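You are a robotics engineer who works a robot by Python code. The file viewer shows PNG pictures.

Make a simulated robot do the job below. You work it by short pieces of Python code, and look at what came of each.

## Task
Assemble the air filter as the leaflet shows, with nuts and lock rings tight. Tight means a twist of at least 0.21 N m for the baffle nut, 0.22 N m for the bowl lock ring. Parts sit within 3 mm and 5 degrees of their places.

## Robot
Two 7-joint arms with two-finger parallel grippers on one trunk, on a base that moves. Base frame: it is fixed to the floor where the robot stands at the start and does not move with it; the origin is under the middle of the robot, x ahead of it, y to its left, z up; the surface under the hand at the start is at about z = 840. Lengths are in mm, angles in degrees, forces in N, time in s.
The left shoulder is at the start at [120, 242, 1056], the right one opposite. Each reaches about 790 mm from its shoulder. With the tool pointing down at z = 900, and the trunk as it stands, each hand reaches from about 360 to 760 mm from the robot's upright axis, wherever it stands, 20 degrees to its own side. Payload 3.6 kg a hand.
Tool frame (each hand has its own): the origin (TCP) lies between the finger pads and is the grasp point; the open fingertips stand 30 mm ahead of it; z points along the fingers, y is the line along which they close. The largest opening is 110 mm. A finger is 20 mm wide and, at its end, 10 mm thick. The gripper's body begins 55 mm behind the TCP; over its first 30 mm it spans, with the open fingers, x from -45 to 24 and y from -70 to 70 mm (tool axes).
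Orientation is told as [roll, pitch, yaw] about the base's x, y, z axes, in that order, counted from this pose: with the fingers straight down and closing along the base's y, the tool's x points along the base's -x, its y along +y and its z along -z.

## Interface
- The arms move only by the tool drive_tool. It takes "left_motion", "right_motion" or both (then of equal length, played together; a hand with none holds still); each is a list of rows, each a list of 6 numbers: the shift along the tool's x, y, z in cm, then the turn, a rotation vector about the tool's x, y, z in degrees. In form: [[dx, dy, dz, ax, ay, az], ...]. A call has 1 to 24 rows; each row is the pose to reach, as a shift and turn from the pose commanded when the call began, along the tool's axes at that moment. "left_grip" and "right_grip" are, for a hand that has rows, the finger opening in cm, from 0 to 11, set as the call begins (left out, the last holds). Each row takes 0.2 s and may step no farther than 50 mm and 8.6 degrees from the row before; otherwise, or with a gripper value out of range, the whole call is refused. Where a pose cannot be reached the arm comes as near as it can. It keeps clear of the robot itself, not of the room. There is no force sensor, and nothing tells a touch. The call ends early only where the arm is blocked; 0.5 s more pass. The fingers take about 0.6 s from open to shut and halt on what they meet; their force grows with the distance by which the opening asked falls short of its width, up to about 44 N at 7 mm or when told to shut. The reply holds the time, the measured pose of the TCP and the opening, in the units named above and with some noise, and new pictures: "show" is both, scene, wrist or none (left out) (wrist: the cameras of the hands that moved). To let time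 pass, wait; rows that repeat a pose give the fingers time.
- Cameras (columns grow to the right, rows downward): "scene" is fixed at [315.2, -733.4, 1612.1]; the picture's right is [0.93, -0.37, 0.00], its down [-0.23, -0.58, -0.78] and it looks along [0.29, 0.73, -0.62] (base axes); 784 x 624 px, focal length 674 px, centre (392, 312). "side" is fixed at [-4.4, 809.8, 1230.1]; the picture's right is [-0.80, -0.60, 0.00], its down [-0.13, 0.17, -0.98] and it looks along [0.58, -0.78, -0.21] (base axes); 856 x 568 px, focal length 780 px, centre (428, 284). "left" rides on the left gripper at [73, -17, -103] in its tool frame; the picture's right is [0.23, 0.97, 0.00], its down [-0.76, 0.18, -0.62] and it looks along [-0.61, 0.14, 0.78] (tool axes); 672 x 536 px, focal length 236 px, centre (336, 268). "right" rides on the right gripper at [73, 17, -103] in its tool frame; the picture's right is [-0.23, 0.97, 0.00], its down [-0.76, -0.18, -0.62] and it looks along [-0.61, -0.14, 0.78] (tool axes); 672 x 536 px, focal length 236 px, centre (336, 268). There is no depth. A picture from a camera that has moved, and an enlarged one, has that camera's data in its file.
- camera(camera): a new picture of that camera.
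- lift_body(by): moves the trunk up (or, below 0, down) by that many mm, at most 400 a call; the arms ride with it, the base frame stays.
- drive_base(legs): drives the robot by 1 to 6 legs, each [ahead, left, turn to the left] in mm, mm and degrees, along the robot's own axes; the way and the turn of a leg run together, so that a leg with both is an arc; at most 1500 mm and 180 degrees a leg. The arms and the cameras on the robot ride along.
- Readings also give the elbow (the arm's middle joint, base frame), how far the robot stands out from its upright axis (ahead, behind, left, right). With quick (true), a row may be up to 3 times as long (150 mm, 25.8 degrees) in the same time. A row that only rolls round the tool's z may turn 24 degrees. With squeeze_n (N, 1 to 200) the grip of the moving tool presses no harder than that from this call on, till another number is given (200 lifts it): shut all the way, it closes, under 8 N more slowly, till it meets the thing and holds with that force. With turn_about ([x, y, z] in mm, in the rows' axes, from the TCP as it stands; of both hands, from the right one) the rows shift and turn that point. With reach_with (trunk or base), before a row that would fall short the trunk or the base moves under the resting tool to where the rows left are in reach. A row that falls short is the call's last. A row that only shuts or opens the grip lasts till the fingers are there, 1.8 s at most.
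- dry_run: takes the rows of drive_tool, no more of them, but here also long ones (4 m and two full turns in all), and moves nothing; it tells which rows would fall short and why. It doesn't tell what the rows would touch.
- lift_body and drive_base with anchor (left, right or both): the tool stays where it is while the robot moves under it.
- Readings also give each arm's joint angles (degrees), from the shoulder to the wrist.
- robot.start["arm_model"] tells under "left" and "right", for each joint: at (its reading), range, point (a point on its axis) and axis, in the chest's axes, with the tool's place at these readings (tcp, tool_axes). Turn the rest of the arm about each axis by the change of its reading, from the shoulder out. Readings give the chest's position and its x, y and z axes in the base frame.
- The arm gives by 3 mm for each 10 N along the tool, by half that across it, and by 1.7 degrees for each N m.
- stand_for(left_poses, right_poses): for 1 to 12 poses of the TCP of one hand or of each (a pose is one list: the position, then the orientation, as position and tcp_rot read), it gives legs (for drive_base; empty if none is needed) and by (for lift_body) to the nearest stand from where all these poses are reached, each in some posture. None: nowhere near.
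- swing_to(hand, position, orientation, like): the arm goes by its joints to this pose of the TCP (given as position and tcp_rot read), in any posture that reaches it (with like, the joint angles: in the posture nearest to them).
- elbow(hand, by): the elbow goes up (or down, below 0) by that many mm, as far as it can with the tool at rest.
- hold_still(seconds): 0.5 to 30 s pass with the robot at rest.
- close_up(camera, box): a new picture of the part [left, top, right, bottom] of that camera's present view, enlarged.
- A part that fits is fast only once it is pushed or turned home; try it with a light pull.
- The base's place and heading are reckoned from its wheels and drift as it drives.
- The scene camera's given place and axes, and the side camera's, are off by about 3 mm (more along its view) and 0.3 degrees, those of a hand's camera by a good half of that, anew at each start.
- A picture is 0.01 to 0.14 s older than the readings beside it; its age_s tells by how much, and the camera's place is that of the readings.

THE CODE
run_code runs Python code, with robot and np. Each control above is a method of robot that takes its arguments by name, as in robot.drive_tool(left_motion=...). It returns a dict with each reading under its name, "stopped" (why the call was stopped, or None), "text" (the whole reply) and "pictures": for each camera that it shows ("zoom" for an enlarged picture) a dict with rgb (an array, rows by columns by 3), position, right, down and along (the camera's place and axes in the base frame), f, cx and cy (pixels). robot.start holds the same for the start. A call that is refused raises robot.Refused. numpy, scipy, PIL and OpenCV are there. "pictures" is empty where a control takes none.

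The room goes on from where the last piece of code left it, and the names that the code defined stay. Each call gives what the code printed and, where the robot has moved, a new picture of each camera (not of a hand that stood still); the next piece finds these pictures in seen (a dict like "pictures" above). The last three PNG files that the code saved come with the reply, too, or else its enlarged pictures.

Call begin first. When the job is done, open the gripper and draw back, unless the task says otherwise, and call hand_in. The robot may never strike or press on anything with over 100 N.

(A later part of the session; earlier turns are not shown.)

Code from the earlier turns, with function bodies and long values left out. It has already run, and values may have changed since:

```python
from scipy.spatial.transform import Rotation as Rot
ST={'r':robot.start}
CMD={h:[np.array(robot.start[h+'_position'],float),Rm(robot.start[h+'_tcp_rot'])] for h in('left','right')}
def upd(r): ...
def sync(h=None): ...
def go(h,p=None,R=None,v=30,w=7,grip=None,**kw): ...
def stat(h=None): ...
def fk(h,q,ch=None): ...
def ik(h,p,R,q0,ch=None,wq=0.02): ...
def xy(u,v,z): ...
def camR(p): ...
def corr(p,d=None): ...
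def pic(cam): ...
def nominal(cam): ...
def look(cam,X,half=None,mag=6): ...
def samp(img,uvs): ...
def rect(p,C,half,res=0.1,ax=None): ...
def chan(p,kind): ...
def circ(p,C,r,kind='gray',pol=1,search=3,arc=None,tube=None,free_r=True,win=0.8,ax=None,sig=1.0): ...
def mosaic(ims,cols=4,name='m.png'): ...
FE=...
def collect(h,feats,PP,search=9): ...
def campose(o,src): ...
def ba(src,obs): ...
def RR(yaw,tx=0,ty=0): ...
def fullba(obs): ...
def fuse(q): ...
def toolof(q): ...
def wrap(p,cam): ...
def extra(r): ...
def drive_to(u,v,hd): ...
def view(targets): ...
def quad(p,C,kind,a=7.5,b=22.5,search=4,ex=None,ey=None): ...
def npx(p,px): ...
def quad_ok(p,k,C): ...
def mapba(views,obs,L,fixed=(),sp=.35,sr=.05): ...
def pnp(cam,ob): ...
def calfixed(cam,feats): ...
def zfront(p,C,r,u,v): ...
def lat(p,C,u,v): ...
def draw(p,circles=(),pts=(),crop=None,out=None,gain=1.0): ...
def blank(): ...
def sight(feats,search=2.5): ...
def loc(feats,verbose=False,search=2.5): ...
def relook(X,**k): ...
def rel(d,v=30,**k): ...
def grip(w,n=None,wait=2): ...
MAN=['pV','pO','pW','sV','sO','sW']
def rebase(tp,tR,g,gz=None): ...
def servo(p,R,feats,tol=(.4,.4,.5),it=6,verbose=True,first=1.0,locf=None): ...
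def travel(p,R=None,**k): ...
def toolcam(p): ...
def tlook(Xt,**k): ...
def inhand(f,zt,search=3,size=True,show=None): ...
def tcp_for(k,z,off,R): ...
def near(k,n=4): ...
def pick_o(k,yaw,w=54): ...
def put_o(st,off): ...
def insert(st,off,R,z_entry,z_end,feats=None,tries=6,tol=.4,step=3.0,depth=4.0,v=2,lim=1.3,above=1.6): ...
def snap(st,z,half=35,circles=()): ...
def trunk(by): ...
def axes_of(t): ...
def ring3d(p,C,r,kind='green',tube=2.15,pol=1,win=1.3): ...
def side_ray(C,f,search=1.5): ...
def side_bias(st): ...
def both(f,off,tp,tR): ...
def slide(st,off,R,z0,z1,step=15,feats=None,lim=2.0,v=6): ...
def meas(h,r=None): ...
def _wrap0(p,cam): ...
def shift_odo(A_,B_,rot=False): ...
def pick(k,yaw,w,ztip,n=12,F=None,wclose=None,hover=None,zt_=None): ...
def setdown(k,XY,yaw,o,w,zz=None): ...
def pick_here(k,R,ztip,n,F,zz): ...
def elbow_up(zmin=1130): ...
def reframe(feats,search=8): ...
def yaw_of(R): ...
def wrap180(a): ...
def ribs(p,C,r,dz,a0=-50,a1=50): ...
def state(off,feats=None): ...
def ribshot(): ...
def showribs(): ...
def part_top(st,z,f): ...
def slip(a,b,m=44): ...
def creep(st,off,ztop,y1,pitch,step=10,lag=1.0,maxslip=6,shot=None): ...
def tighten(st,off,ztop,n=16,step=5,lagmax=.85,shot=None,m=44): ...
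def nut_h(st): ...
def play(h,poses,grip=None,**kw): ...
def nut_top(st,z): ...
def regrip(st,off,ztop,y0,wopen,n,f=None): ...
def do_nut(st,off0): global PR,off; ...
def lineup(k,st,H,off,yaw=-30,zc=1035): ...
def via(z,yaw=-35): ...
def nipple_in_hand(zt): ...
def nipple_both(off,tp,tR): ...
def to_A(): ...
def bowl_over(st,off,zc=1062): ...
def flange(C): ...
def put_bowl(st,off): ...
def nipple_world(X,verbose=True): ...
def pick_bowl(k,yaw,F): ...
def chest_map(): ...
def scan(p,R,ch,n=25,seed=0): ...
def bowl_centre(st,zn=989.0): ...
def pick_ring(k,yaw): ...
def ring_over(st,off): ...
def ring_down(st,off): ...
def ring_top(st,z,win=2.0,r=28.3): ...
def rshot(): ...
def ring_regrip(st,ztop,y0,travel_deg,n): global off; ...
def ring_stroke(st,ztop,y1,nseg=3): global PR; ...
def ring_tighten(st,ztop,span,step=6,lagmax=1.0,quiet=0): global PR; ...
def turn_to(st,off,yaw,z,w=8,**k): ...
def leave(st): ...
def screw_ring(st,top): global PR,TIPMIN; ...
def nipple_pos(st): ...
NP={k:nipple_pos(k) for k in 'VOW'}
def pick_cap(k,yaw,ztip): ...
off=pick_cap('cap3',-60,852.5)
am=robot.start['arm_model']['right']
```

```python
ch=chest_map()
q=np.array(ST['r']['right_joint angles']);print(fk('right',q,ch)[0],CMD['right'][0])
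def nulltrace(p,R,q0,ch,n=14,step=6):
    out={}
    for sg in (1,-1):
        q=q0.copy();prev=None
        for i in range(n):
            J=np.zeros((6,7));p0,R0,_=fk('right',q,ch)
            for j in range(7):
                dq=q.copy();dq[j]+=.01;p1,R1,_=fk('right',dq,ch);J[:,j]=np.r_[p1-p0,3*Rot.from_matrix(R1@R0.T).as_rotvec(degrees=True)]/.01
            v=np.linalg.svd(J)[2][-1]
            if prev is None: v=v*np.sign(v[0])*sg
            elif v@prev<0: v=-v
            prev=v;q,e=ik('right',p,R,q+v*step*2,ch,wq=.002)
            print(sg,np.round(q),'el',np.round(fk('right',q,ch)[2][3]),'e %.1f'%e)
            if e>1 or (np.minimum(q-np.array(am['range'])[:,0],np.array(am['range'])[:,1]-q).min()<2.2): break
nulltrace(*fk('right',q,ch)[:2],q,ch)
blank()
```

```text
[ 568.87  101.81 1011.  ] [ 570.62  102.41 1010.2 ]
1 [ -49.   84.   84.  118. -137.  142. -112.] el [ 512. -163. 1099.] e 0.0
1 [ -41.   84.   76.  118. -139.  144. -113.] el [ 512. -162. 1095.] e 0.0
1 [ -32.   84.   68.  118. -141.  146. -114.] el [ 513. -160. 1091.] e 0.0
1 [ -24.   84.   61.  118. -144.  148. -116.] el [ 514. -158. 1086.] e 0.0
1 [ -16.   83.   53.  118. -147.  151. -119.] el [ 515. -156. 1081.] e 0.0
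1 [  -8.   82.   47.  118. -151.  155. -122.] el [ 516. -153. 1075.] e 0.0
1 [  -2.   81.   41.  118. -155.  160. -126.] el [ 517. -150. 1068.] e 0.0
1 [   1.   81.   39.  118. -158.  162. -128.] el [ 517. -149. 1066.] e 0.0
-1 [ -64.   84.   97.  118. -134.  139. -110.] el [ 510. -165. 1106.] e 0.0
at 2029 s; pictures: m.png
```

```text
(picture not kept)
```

```python
for p,y in [([570,102,1010],-40),([570,130,1010],-35),([570,102,1045],-35),([555,221,1045],-30),([555,221,1011],-30),([513,385,1045],-30),([513,385,1011],-30)]:
    o=scan(p,RR(y),ch,n=25);print(p)
    for m_,qq,el in sorted(o,key=lambda t:-t[2][2])[::max(1,len(o)//6)]: print('   ',round(m_),np.round(qq),np.round(el))
blank()
```

```text
[570, 102, 1010]
    2 [ 168.    1.  130.  118.   11.   55. -160.] [ 341.  111. 1377.]
    2 [ 16. 145. -28. 118. 156. -63. 112.] [ 413.  -88. 1352.]
    4 [ 17. 143. -27. 118. 154. -66. 115.] [ 418.  -98. 1344.]
    20 [ 28. 126. -22. 118. 144. -84. 135.] [ 455. -151. 1279.]
    7 [131. -16.  97. 118. -87. -94.  29.] [ 332.  260. 1246.]
    21 [ -43.   84.   78.  118. -138.  143. -112.] [ 512. -162. 1096.]
    13 [ -16.   83.   53.  118. -147.  151. -118.] [ 515. -156. 1080.]
[570, 130, 1010]
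    2 [ 168.    1.  135.  116.    8.   55. -158.] [ 341.  113. 1376.]
    2 [  11.  145.  -22.  116.  -57.   63. -105.] [ 422.  -68. 1351.]
    9 [ 14. 138. -19. 116. 151. -70. 119.] [ 440.  -94. 1329.]
    10 [ 148.  -13.  116.  116. -107.  -74.   32.] [ 318.  214. 1314.]
    23 [ 21. 124. -14. 116. -85.  86. -95.] [ 471. -131. 1275.]
    6 [ 108.  -17.   76.  116.  -56. -127.   39.] [ 338.  292. 1137.]
    25 [   2.   89.   31.  116. -135.  139. -112.] [ 524. -140. 1106.]
    2 [ 94. -12.  62. 116.  15. 162. 100.] [ 364.  282. 1065.]
[570, 102, 1045]
    2 [ 168.   -4.  126.  116.   10.   64. -170.] [ 320.  122. 1379.]
    2 [ 20. 145. -26. 116. 160. -72. 110.] [ 403. -103. 1353.]
    4 [ 21. 143. -25. 116. 158. -74. 113.] [ 408. -111. 1346.]
    12 [ 28. 131. -20. 116. 152. -88. 128.] [ 439. -148. 1299.]
    7 [ 133.  -16.   93.  116.  -88. -100.   28.] [ 326.  257. 1255.]
    10 [ 110.  -13.   70.  116.  -55. -135.   39.] [ 361.  282. 1148.]
    6 [ -23.   87.   64.  116. -149.  158. -129.] [ 519. -150. 1102.]
[555, 221, 1045]
    2 [ 167.   -5.  145.  106.    5.   66. -152.] [ 313.  140. 1372.]
    2 [   0.  145.   -2.  106.  -59.   74. -102.] [ 440.  -21. 1345.]
    2 [  0. 144.  -1. 106. 162. -75. 120.] [ 442.  -22. 1343.]
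    2 [ 150.  -21.  122.  106. -106.  -85.   48.] [ 276.  229. 1310.]
    22 [ -4. 125.  19. 106. -88.  96. -95.] [ 500.  -61. 1271.]
    13 [ 137.   72. -106.  106.  151. -129.  170.] [ 544.  -59. 1164.]
[555, 221, 1011]
    2 [ 163.   -5.  145.  109.   11.   60. -153.] [ 323.  155. 1361.]
    2 [ -3. 145.  -3. 109. -58.  67. -99.] [ 447.  -10. 1339.]
    3 [ -3. 144.  -3. 109. -59.  67. -99.] [ 449.  -11. 1337.]
    2 [ 146.  -21.  122.  109. -103.  -80.   44.] [ 282.  240. 1295.]
    24 [ -7. 123.  18. 109. -88.  90. -91.] [ 507.  -58. 1260.]
    35 [ 125.   74.  -98.  109. -124.  126. -100.] [ 547.  -62. 1141.]
    28 [ 106.   74.  -75.  109. -134.  136. -106.] [ 550.  -56. 1116.]
[513, 385, 1045]
    2 [ 150.  -20.  145.   82.   14.   85. -146.] [ 276.  233. 1304.]
    2 [ 149.  -21.  143.   82. -114.  -86.   83.] [ 273.  237. 1300.]
    2 [-35. 145.  46.  82. -84.  97. -89.] [ 489.   98. 1265.]
    2 [-35. 145.  46.  82. 155. -97. 149.] [ 489.   98. 1265.]
    10 [ 144.   36. -132.   82.  154.  -98.  151.] [ 492.   97. 1261.]
    19 [ 141.   37. -128.   82.  -90.  101.  -89.] [ 499.   96. 1251.]
    28 [ 137.   40. -119.   82.  -98.  107.  -89.] [ 509.   96. 1233.]
    44 [ 126.   43. -101.   82. -115.  120.  -93.] [ 524.   99. 1193.]
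    15 [ 106.   41.  -69.   82.  149. -148. -170.] [ 529.  118. 1124.]
[513, 385, 1011]
    2 [ 147.  -21.  145.   84.   19.   80. -146.] [ 277.  244. 1292.]
    2 [ 147.   31. -145.   84.  156.  -84.  141.] [ 477.  108. 1277.]
    2 [-37. 145.  43.  84. -82.  90. -86.] [ 492.  102. 1258.]
    2 [-37. 145.  43.  84. 151. -90. 147.] [ 492.  102. 1258.]
    19 [ 138.   38. -128.   84.  -90.   96.  -85.] [ 506.   98. 1237.]
    22 [ 137.   39. -125.   84.  -93.   98.  -85.] [ 509.   97. 1230.]
    37 [ 128.   43. -110.   84. -107.  108.  -87.] [ 523.   96. 1197.]
    24 [ 118.   44.  -95.   84.  140. -119.  170.] [ 531.   99. 1162.]
at 2029 s; pictures: m.png
```

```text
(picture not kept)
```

```python
try:
    travel([572,135,1012],RR(-35));stat('right')
    elbow_up(1235);stat('right');print(ST['r']['right_elbow'])
except Exception as e:
    print('EXC',e);upd(robot.hold_still(seconds=.5));sync('right');stat('right')
blank()
```

```text
right [567.7, 132.8, 1012.6] [0.2, -0.3, -34.9] w 16.9 q [-57.6, 90.2, 90.2, 115.7, -133.4, 136.9, -110.0] err [-0.36 -0.81  0.24] [-0.   -0.14 -0.03]
elbow 1112.2 -> 1112.8 ['right hand out of reach, approached as far as the arm can: row 1']
right [567.6, 132.3, 1012.6] [0.2, -0.3, -34.9] w 16.9 q [-57.6, 90.1, 90.2, 115.8, -133.4, 136.9, -110.0] err [-0.18 -0.52  0.1 ] [-0.   -0.06 -0.01]
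[520.1, -140.1, 1112.8]
at 2032 s; pictures: scene, right, side, m.png
```

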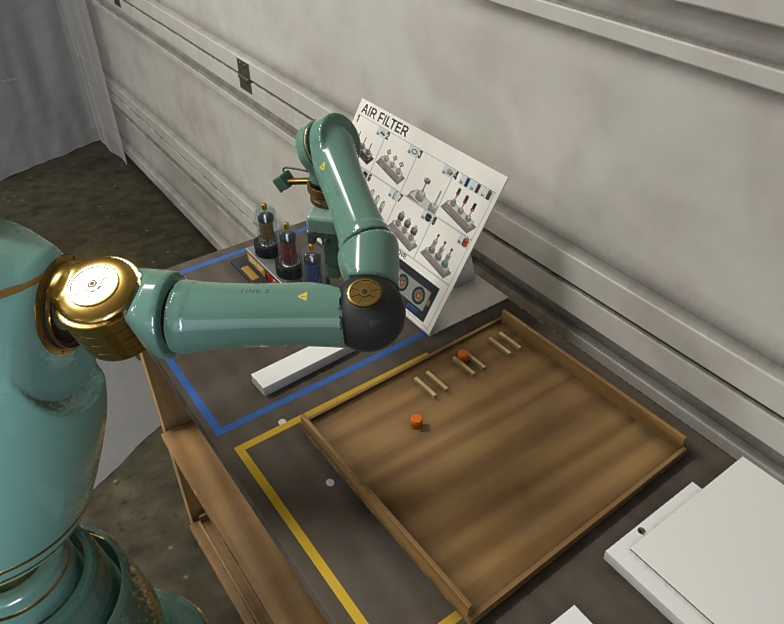

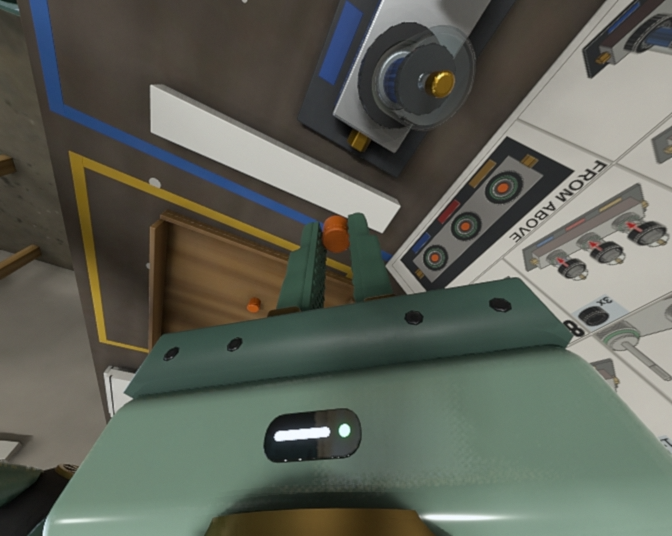

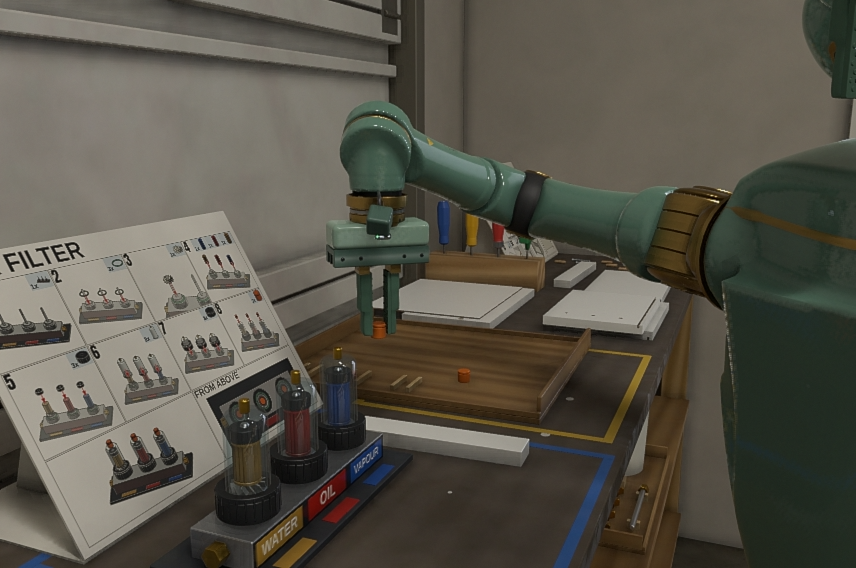

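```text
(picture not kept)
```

```python
try:
    travel([574,160,1040],RR(-35));stat('right')
    elbow_up(1235);stat('right');print(ST['r']['right_elbow'])
except Exception as e:
    print('EXC',e);upd(robot.hold_still(seconds=.5));sync('right');stat('right')
blank()
```

```text
right [571.4, 160.9, 1039.8] [0.0, 0.2, -35.0] w 16.9 q [-54.9, 96.6, 90.4, 110.0, -134.6, 141.6, -112.1] err [ 0.36  0.43 -0.08] [ 0.05  0.07 -0.07]
elbow 1125.7 -> 1125.7 []
right [570.4, 159.0, 1039.4] [-0.2, 0.2, -34.5] w 16.9 q [-54.8, 96.6, 90.2, 109.9, -134.8, 141.8, -112.6] err [-0.26 -0.59 -0.19] [-0.05  0.07  0.17]
[532.0, -107.4, 1125.7]
at 2035 s; pictures: scene, right, side, m.png
```

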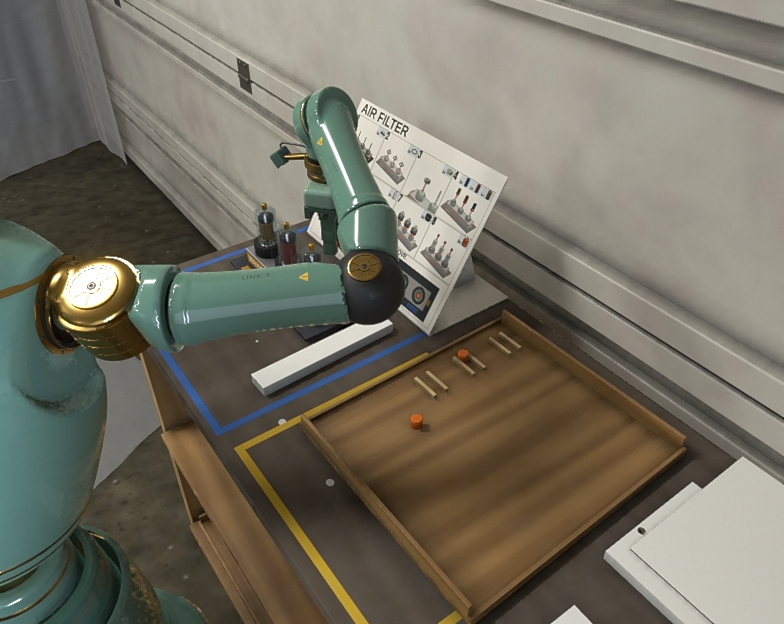

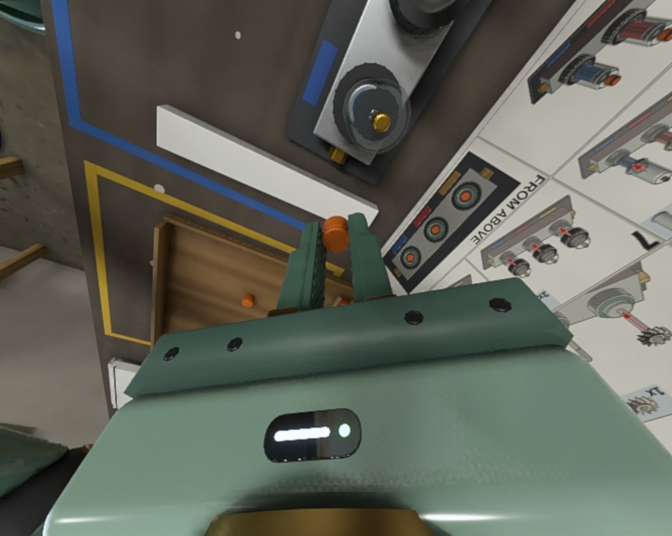

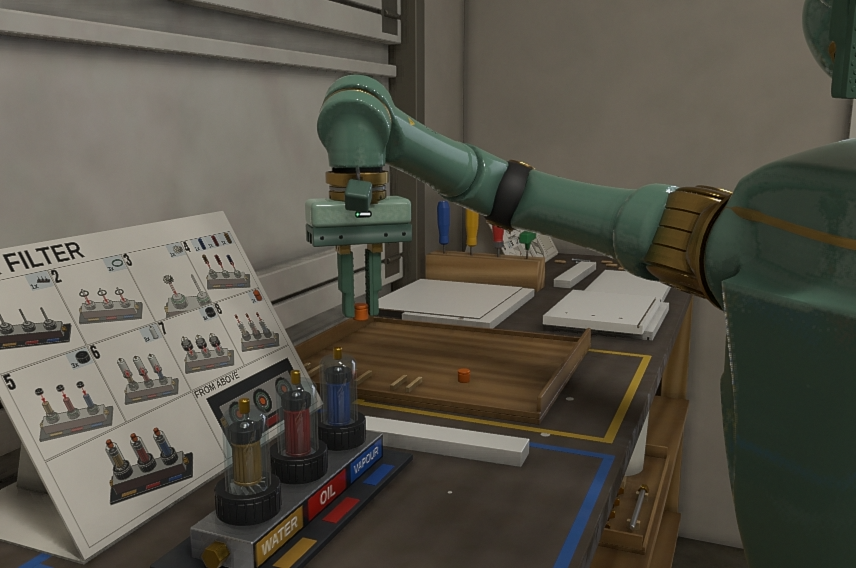

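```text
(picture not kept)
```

```python
R=RR(-30);ims=[]
try:
    travel([565,200,1045],R);stat('right')
    elbow_up(1215);stat('right')
    travel(tcp_for('W',1020,off,R),R);stat('right');print(ST['r']['right_elbow'])
    tp,tR=servo(tcp_for('W',1014,off,R),R,MAN)
    o2,p1,p2=both(FE['cap3'],off,tp,tR)
    f0=inhand(FE['cap3'],off[2],size=False,show=ims)
    C=tp+tR@o2
    ims+= [draw(p1,[(C,8.8)],crop=(C,22),out=400),draw(p2,[(C,8.8)],crop=(C,22),out=400)]
    snap('W',1000,half=28)
except Exception as e:
    print('EXC',e);upd(robot.hold_still(seconds=.5));sync('right');stat('right')
mosaic(ims) if ims else blank()
```

```text
right [562.8, 200.1, 1046.6] [0.1, 0.2, -29.8] w 16.9 q [-55.1, 103.8, 89.7, 106.4, -131.5, 138.5, -111.2] err [0.56 0.12 0.64] [0.07 0.05 0.01]
elbow 1142.8 -> 1143.8 []
right [562.8, 199.8, 1046.5] [0.1, 0.2, -29.8] w 16.9 q [-55.1, 103.7, 89.7, 106.5, -131.5, 138.5, -111.2] err [ 0.22 -0.07  0.22] [0.03 0.02 0.01]
right [508.6, 387.3, 1035.7] [-0.2, 0.1, -29.8] w 16.9 q [-61.3, 136.9, 88.5, 81.8, -124.0, 125.5, -95.1] err [-0.42  0.81 -0.96] [-0.05  0.07  0.01]
[524.6, 102.8, 1169.1]
 servo 2 [-0.1  -0.25 -0.38] [ 0.03  0.16 -0.05] n 12
 both [ 0.04 -0.26 18.09] [0.34 0.34] n 0.6333333333333333 0.2777777777777778
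 inhand [-0.02  0.06 18.1 ] r 8.94 n 0.64 by size [ 1.17  0.33 16.14]
at 2042 s; pictures: scene, right, side, m.png
```

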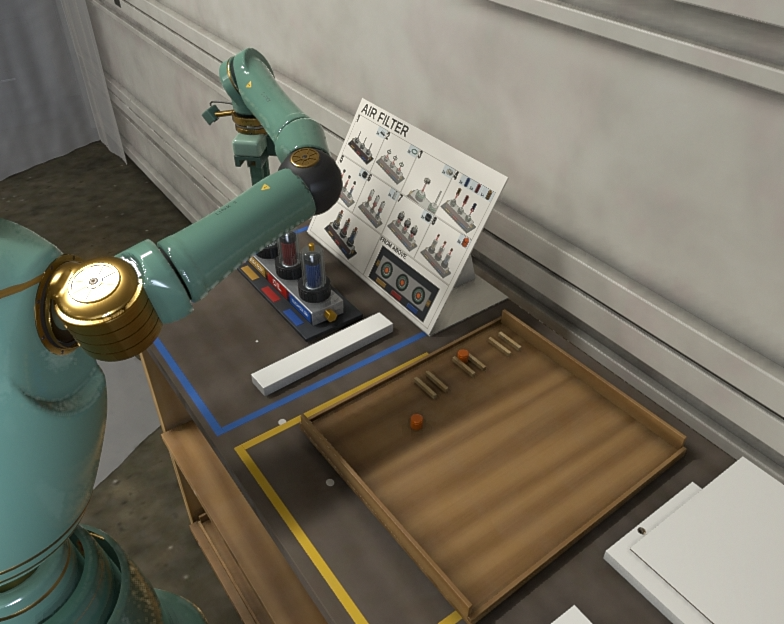

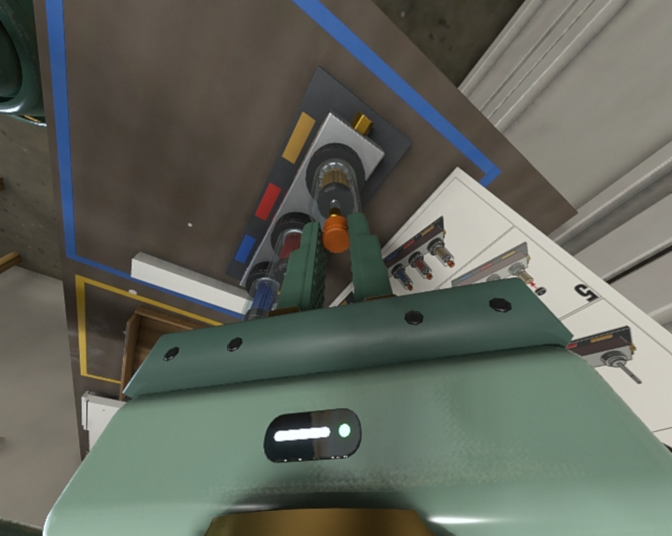

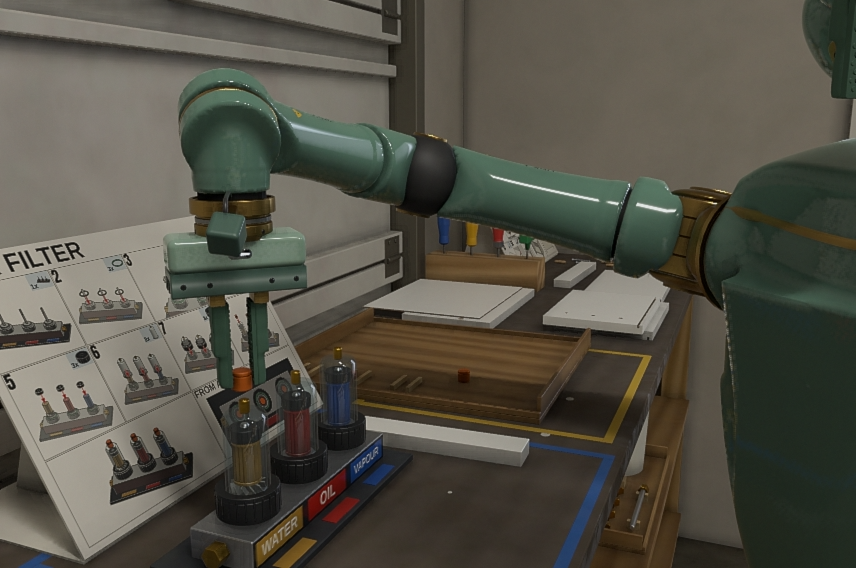

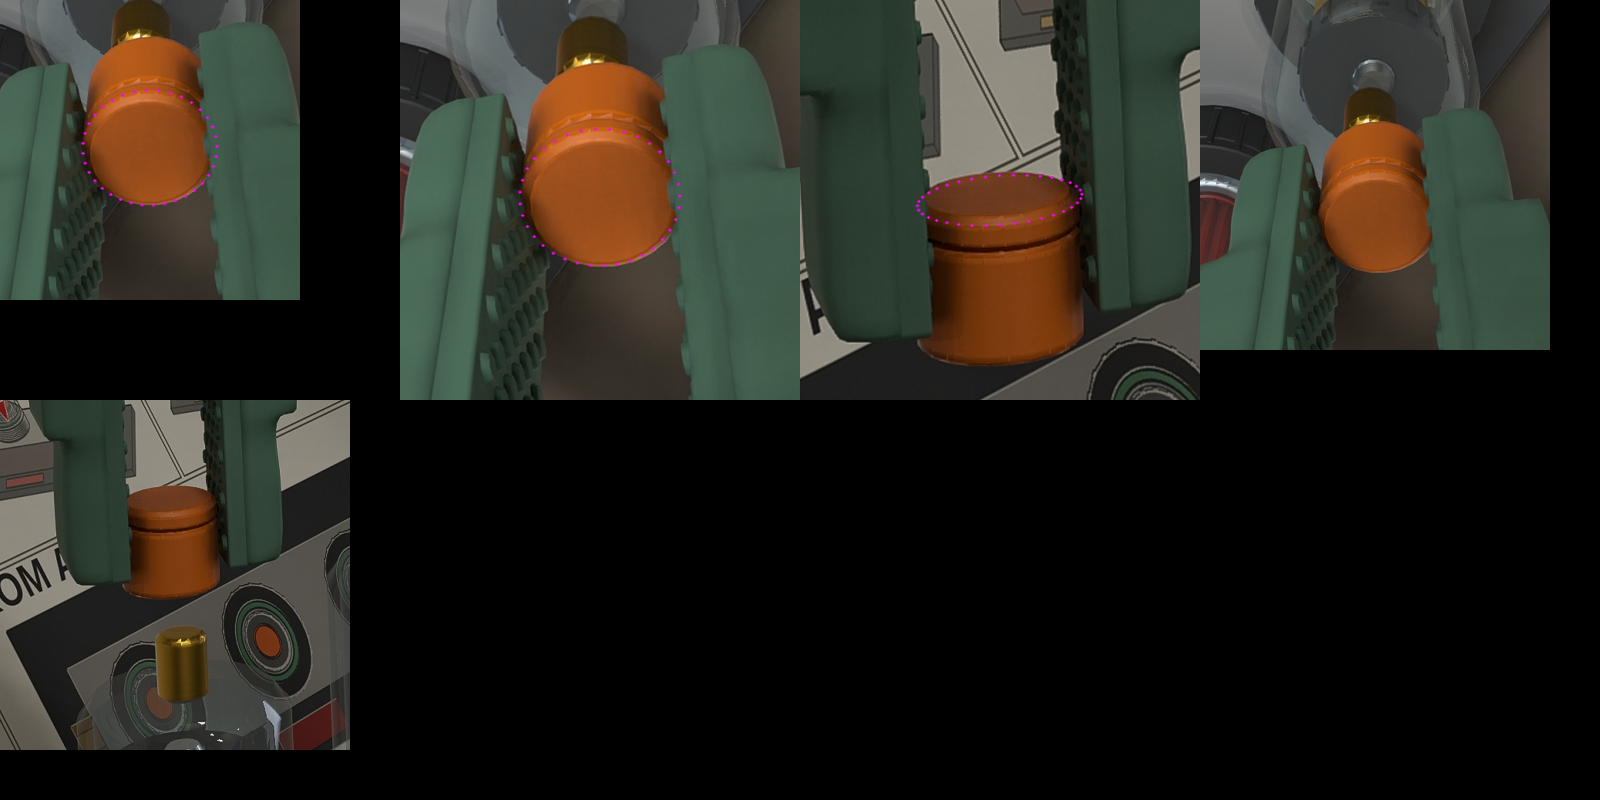

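```python
off=np.array([-.3,-.1,17.9]);ims=[]
st='W';oa=off-R.T@np.r_[NP[st][:2],0]
try:
    ok=insert(st,oa,R,1005.2,993,depth=6,step=2.5,tol=.35)
    print(ok);stat('right');snap(st,992,half=26)
except Exception as e:
    print('EXC',e);upd(robot.hold_still(seconds=.5));sync('right');stat('right')
mosaic(ims) if ims else blank()
```

```text
servo 6 [ 0.23  0.24 -0.03] [ 0.04  0.17 -0.03] n 12
  z 1004.3 [-0.23  0.17  0.66]
  z 1001.8 [ 0.12 -0.19  0.35]
  z 999.3 [-0.34 -0.62  0.87]
  z 999.2 [-0.03 -0.14  0.4 ]
True
right [509.8, 385.4, 1017.8] [0.0, 0.2, -29.9] w 16.9 q [-58.9, 135.9, 81.5, 83.7, -116.8, 117.3, -90.5] err [0.81 0.48 0.7 ] [ 0.1   0.17 -0.07]
at 2053 s; pictures: scene, right, side, m.png
```

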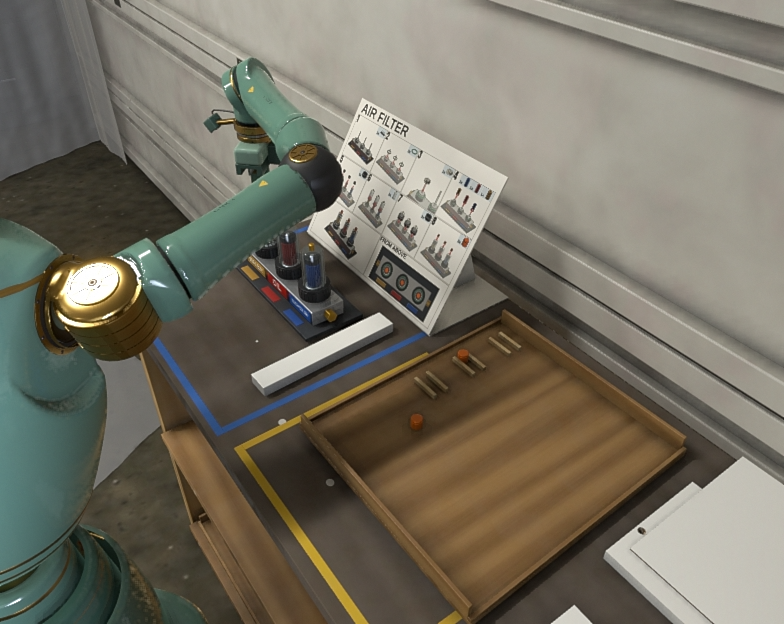

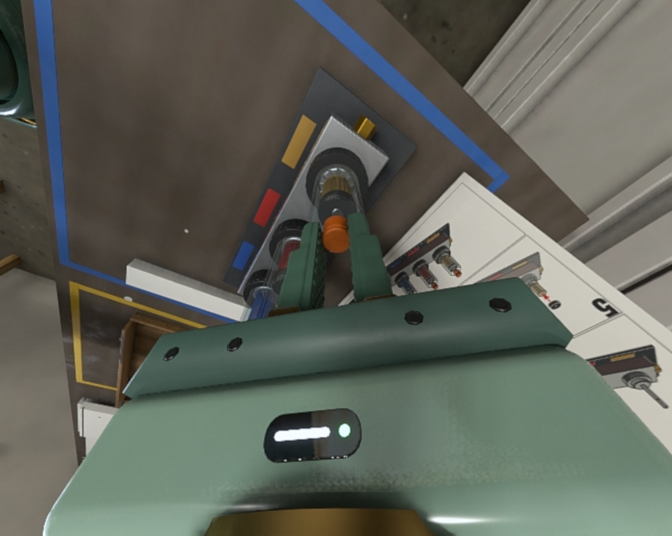

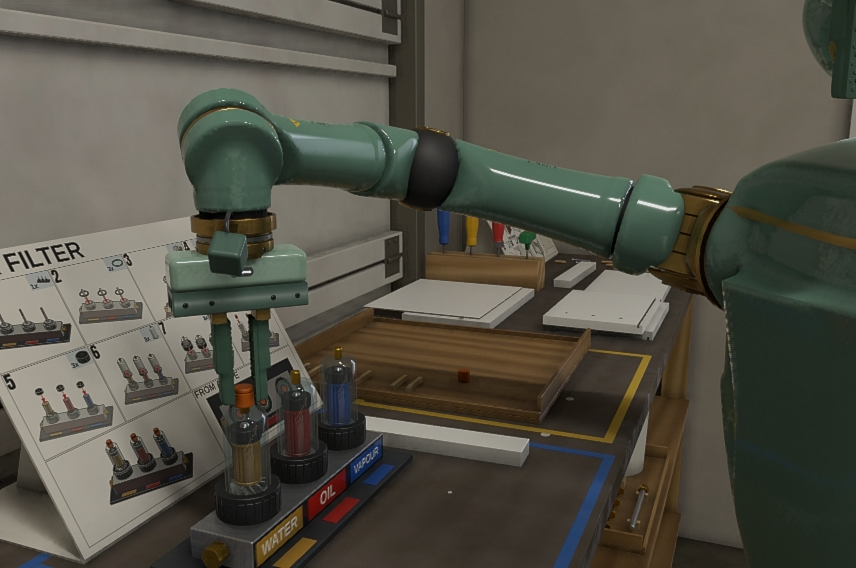

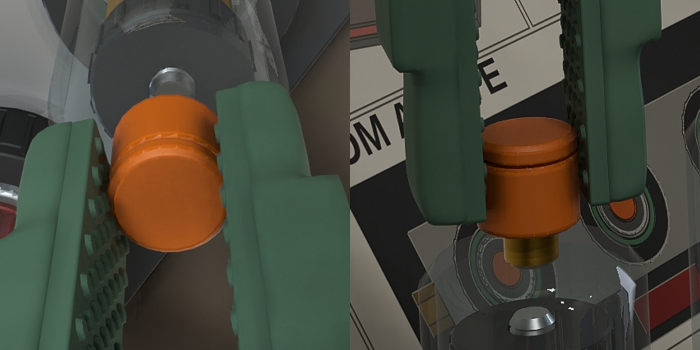

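```python
def push_cap(st,oa,z0,zmin=987.5,elim=4.5,step=1.5):
    z=z0
    while z>zmin+.01:
        z=max(z-step,zmin);go('right',tcp_for(st,z,oa,R),R,v=2);tp,tR=loc(MAN);e=tp-CMD['right'][0]
        print('  cmd %.1f actual %.2f'%(z,z+e[2]),e)
        if e[2]>elim: break
    return z
ims=[]
try:
    z=push_cap(st,oa,999.2);snap(st,987,half=26)
    f0=inhand(FE['cap3'],18.1,size=False)
except Exception as e:
    print('EXC',e);upd(robot.hold_still(seconds=.5));sync('right');stat('right')
mosaic(ims) if ims else blank()
```

```text
cmd 997.7 actual 998.49 [-0.16  0.02  0.79]
  cmd 996.2 actual 996.73 [-0.58 -0.16  0.53]
  cmd 994.7 actual 995.12 [-0.63 -0.55  0.42]
  cmd 993.2 actual 993.35 [-0.02 -0.04  0.15]
  cmd 991.7 actual 993.36 [ 0.32 -0.26  1.66]
  cmd 990.2 actual 993.28 [ 0.21 -0.19  3.08]
  cmd 988.7 actual 993.31 [ 0.14 -0.21  4.61]
 inhand [-0.02  0.07 18.1 ] r 8.97 n 0.67 by size [ 1.36  0.37 15.82]
at 2060 s; pictures: scene, right, side, m.png
```

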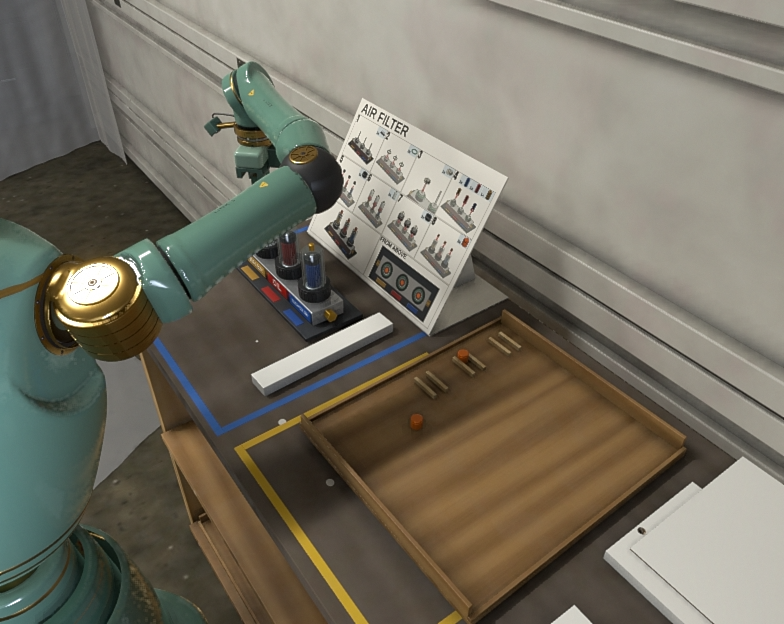

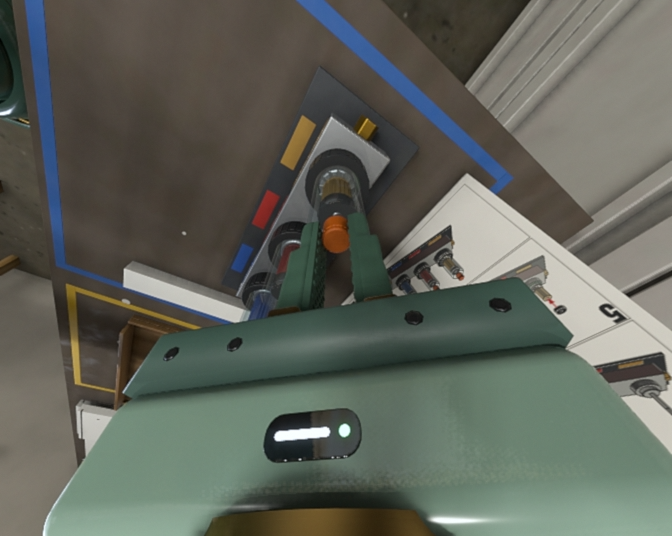

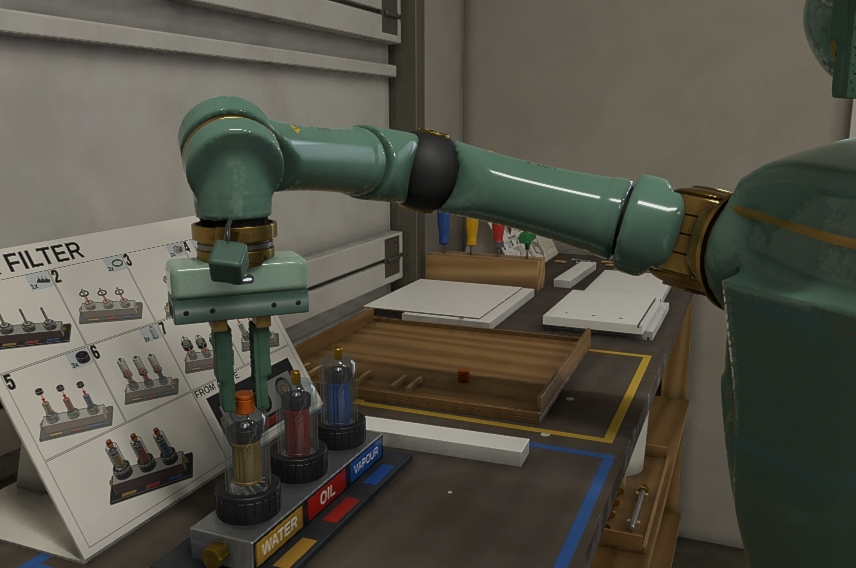

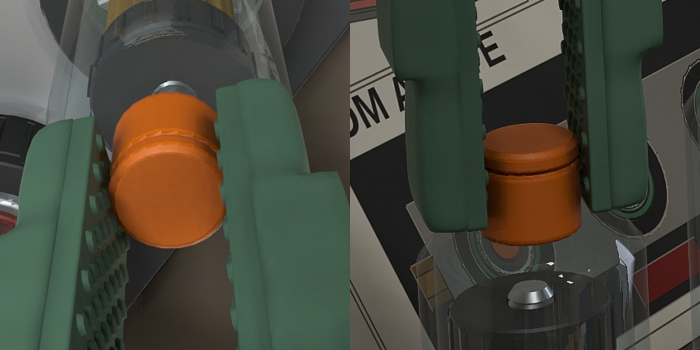

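```python
def pull_cap(st,oa,zs=(993.3,994.5,995.7)):
    for z in zs:
        go('right',tcp_for(st,z,oa,R),R,v=2);tp,tR=loc(MAN);e=tp-CMD['right'][0]
        print('  pull cmd %.1f actual %.2f'%(z,z+e[2]),e)
ims=[]
try:
    pull_cap(st,oa);snap(st,987,half=26)
    f0=inhand(FE['cap3'],18.1,size=False)
except Exception as e:
    print('EXC',e);upd(robot.hold_still(seconds=.5));sync('right');stat('right')
mosaic(ims) if ims else blank()
```

```text
pull cmd 993.3 actual 993.28 [ 0.18 -0.09 -0.02]
  pull cmd 994.5 actual 993.33 [ 0.18 -0.08 -1.17]
  pull cmd 995.7 actual 996.93 [0.3  0.14 1.23]
 inhand [-0.02  0.07 18.1 ] r 8.98 n 0.66 by size [ 1.43  0.39 15.7 ]
at 2063 s; pictures: scene, right, side, m.png
```

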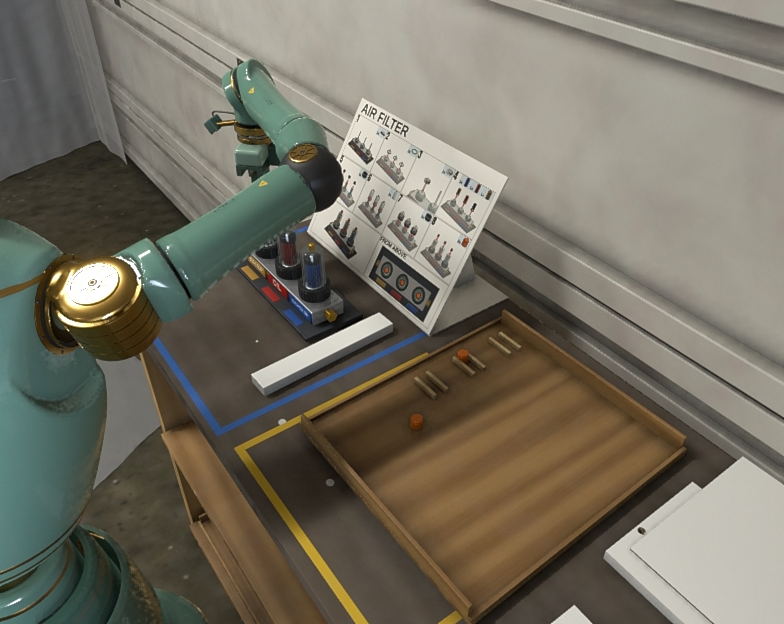

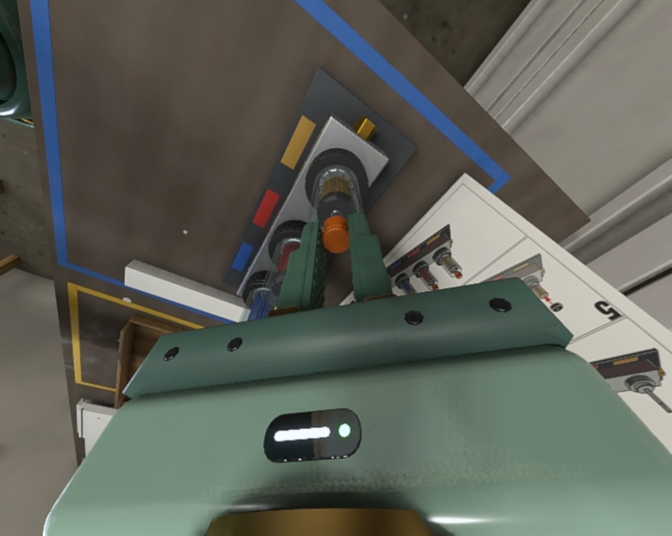

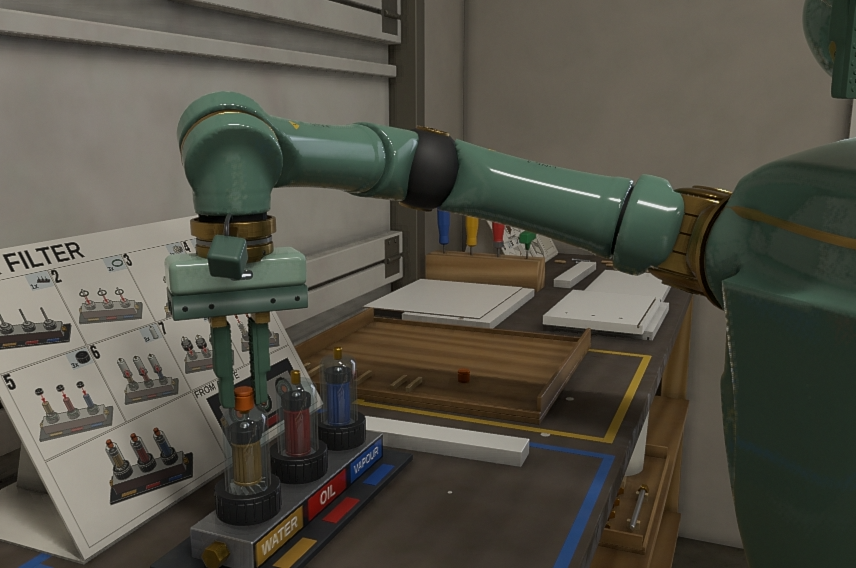

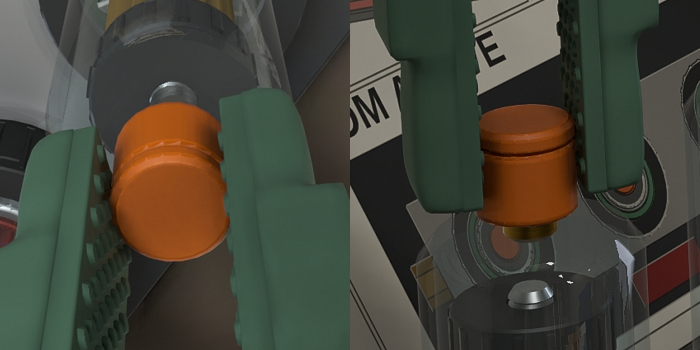

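```python
ims=[]
try:
    z=push_cap(st,oa,995.7,zmin=986,elim=5.5,step=1.6)
    pull_cap(st,oa,zs=(993.0,994.2))
    z=push_cap(st,oa,993,zmin=988,elim=5.5,step=2.5)
    pull_cap(st,oa,zs=(992.3,))
    snap(st,987,half=26)
except Exception as e:
    print('EXC',e);upd(robot.hold_still(seconds=.5));sync('right');stat('right')
mosaic(ims) if ims else blank()
```

```text
cmd 994.1 actual 995.38 [-0.08  0.42  1.28]
  cmd 992.5 actual 993.78 [0.17 0.46 1.28]
  cmd 990.9 actual 993.11 [0.2  0.33 2.21]
  cmd 989.3 actual 993.05 [0.06 0.14 3.75]
right [508.8, 385.1, 1011.4] [0.2, 0.3, -29.9] w 16.9 q [-59.3, 135.7, 81.0, 84.3, -116.3, 115.6, -89.3] err [-0.19  0.18  5.8 ] [ 0.32  0.16 -0.07]
EXC stopped or off
right [508.3, 384.2, 1010.4] [0.2, 0.3, -29.9] w 16.9 q [-59.3, 135.7, 80.9, 84.3, -116.3, 115.6, -89.3] err [0. 0. 0.] [0. 0. 0.]
at 2068 s; pictures: scene, right, side, m.png
```

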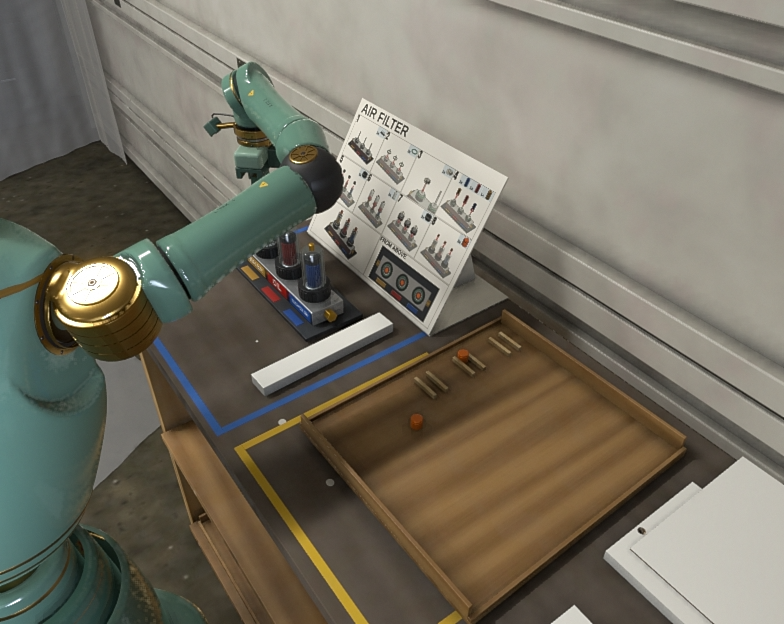

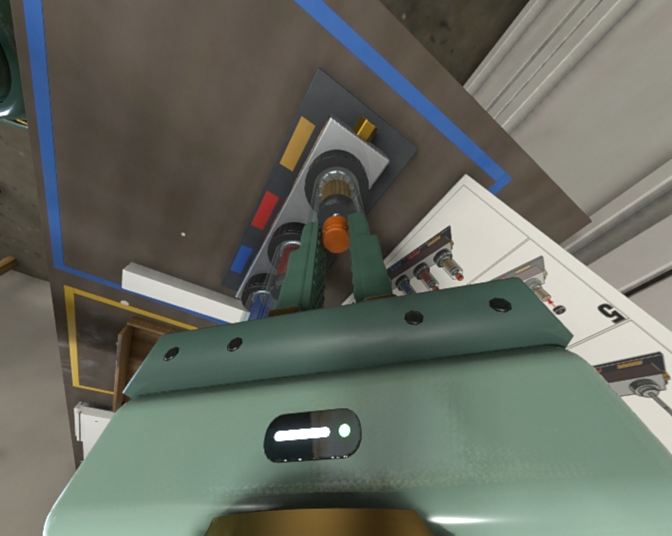

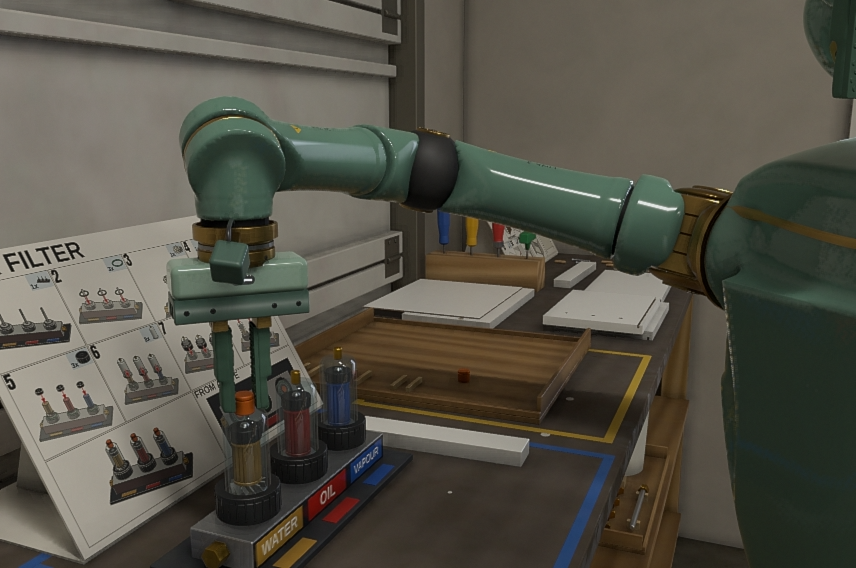

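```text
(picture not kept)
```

```python
CMD['right']=[tcp_for(st,987.7,oa,R),R.copy()]
ims=[]
try:
    tp,tR=loc(MAN);print(tp-CMD['right'][0])
    pull_cap(st,oa,zs=(991.8,993.0))
    snap(st,987,half=26)
except Exception as e:
    print('EXC',e);stat('right')
mosaic(ims) if ims else blank()
```

```text
[-0.4  -0.03  5.39]
  pull cmd 991.8 actual 993.22 [-0.27  0.17  1.42]
  pull cmd 993.0 actual 993.79 [-0.23 -0.35  0.79]
at 2070 s; pictures: scene, side, m.png
```

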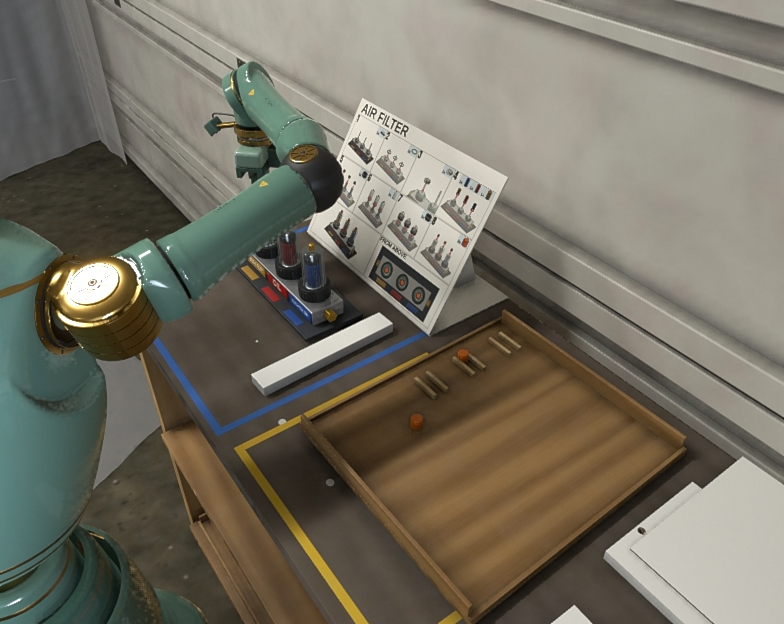

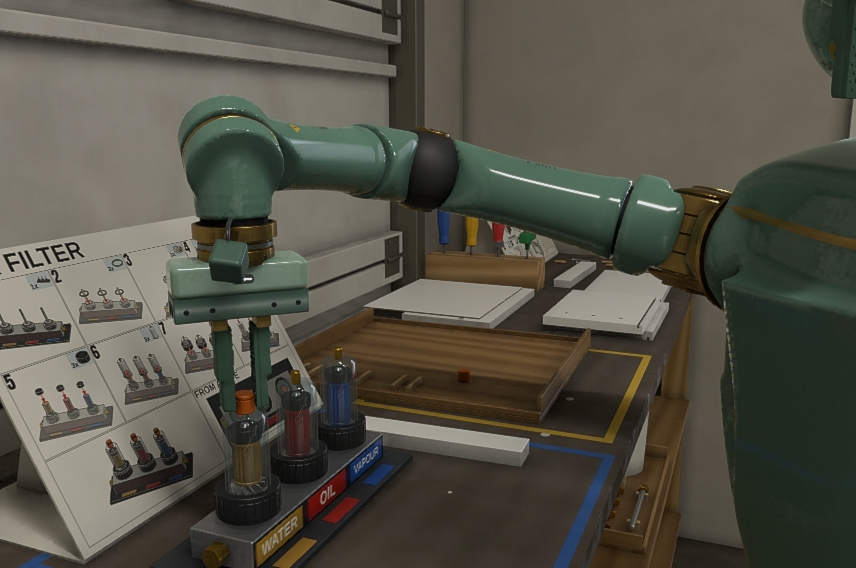

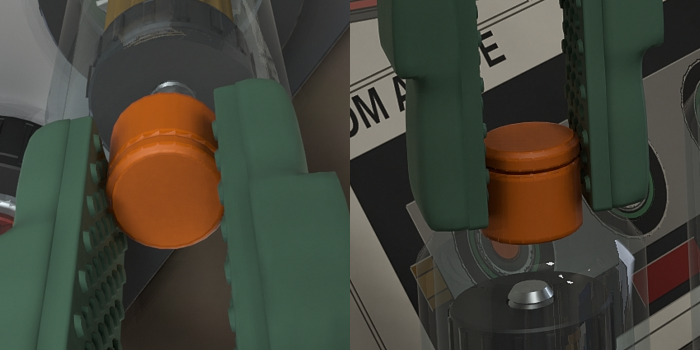

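```python
from PIL import Image
a=robot.close_up(camera='scene',box=[405,222,490,290])['pictures']['zoom']['rgb']
b=robot.close_up(camera='scene',box=[325,130,505,300])['pictures']['zoom']['rgb']
Image.fromarray(a).save('l8.png');Image.fromarray(b).save('lall.png');blank()
```

```text
at 2070 s; pictures: l8.png, lall.png, m.png
```

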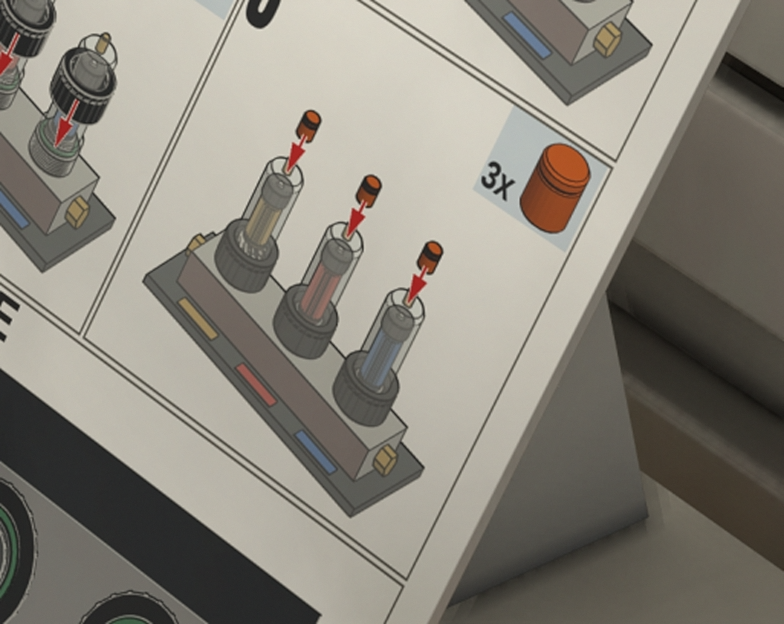

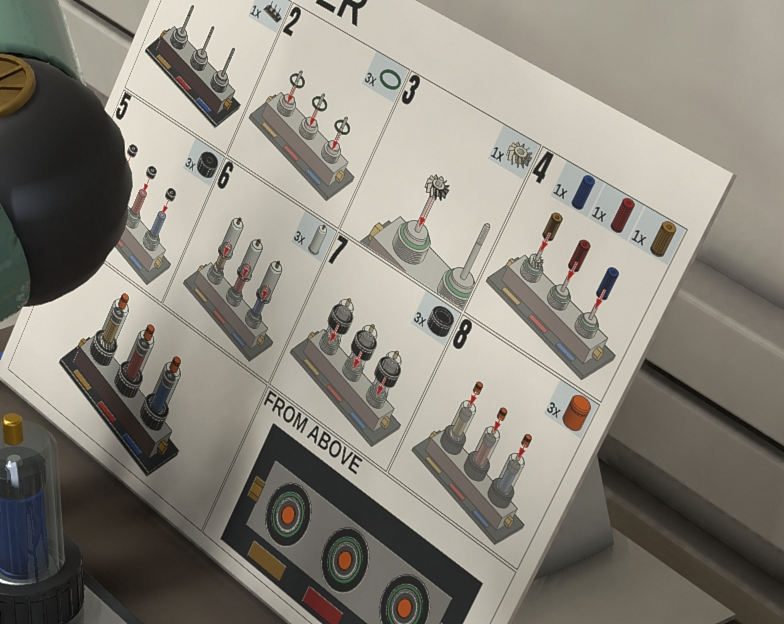

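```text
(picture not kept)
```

```python
def zstep(st,oa,z,tag=''):
    go('right',tcp_for(st,z,oa,R),R,v=2,tol=(12,2.5));tp,tR=loc(MAN);e=tp-CMD['right'][0]
    print('  %s cmd %.1f actual %.2f'%(tag,z,z+e[2]),e);return z+e[2]
ims=[]
try:
    for z in (990.5,988,985.5): zstep(st,oa,z,'push')
    f0=inhand(FE['cap3'],18.1,size=False)
    for z in (991.5,992.5,993.4,994.3,995.2,996.1): 
        a=zstep(st,oa,z,'pull')
        if a>994.5: break
    snap(st,987,half=26)
except Exception as e:
    print('EXC',e);stat('right')
mosaic(ims) if ims else blank()
```

```text
push cmd 990.5 actual 993.15 [-0.37 -0.15  2.65]
  push cmd 988.0 actual 992.85 [-0.54  0.07  4.85]
  push cmd 985.5 actual 992.76 [-0.58  0.18  7.26]
 inhand [-0.04  0.07 18.1 ] r 8.98 n 0.66 by size [ 1.42  0.39 15.69]
  pull cmd 991.5 actual 993.14 [-0.2   0.31  1.64]
  pull cmd 992.5 actual 993.18 [-0.18  0.31  0.68]
  pull cmd 993.4 actual 993.60 [-0.25 -0.19  0.2 ]
  pull cmd 994.3 actual 995.00 [-0.78 -0.36  0.7 ]
at 2078 s; pictures: scene, side, m.png
```

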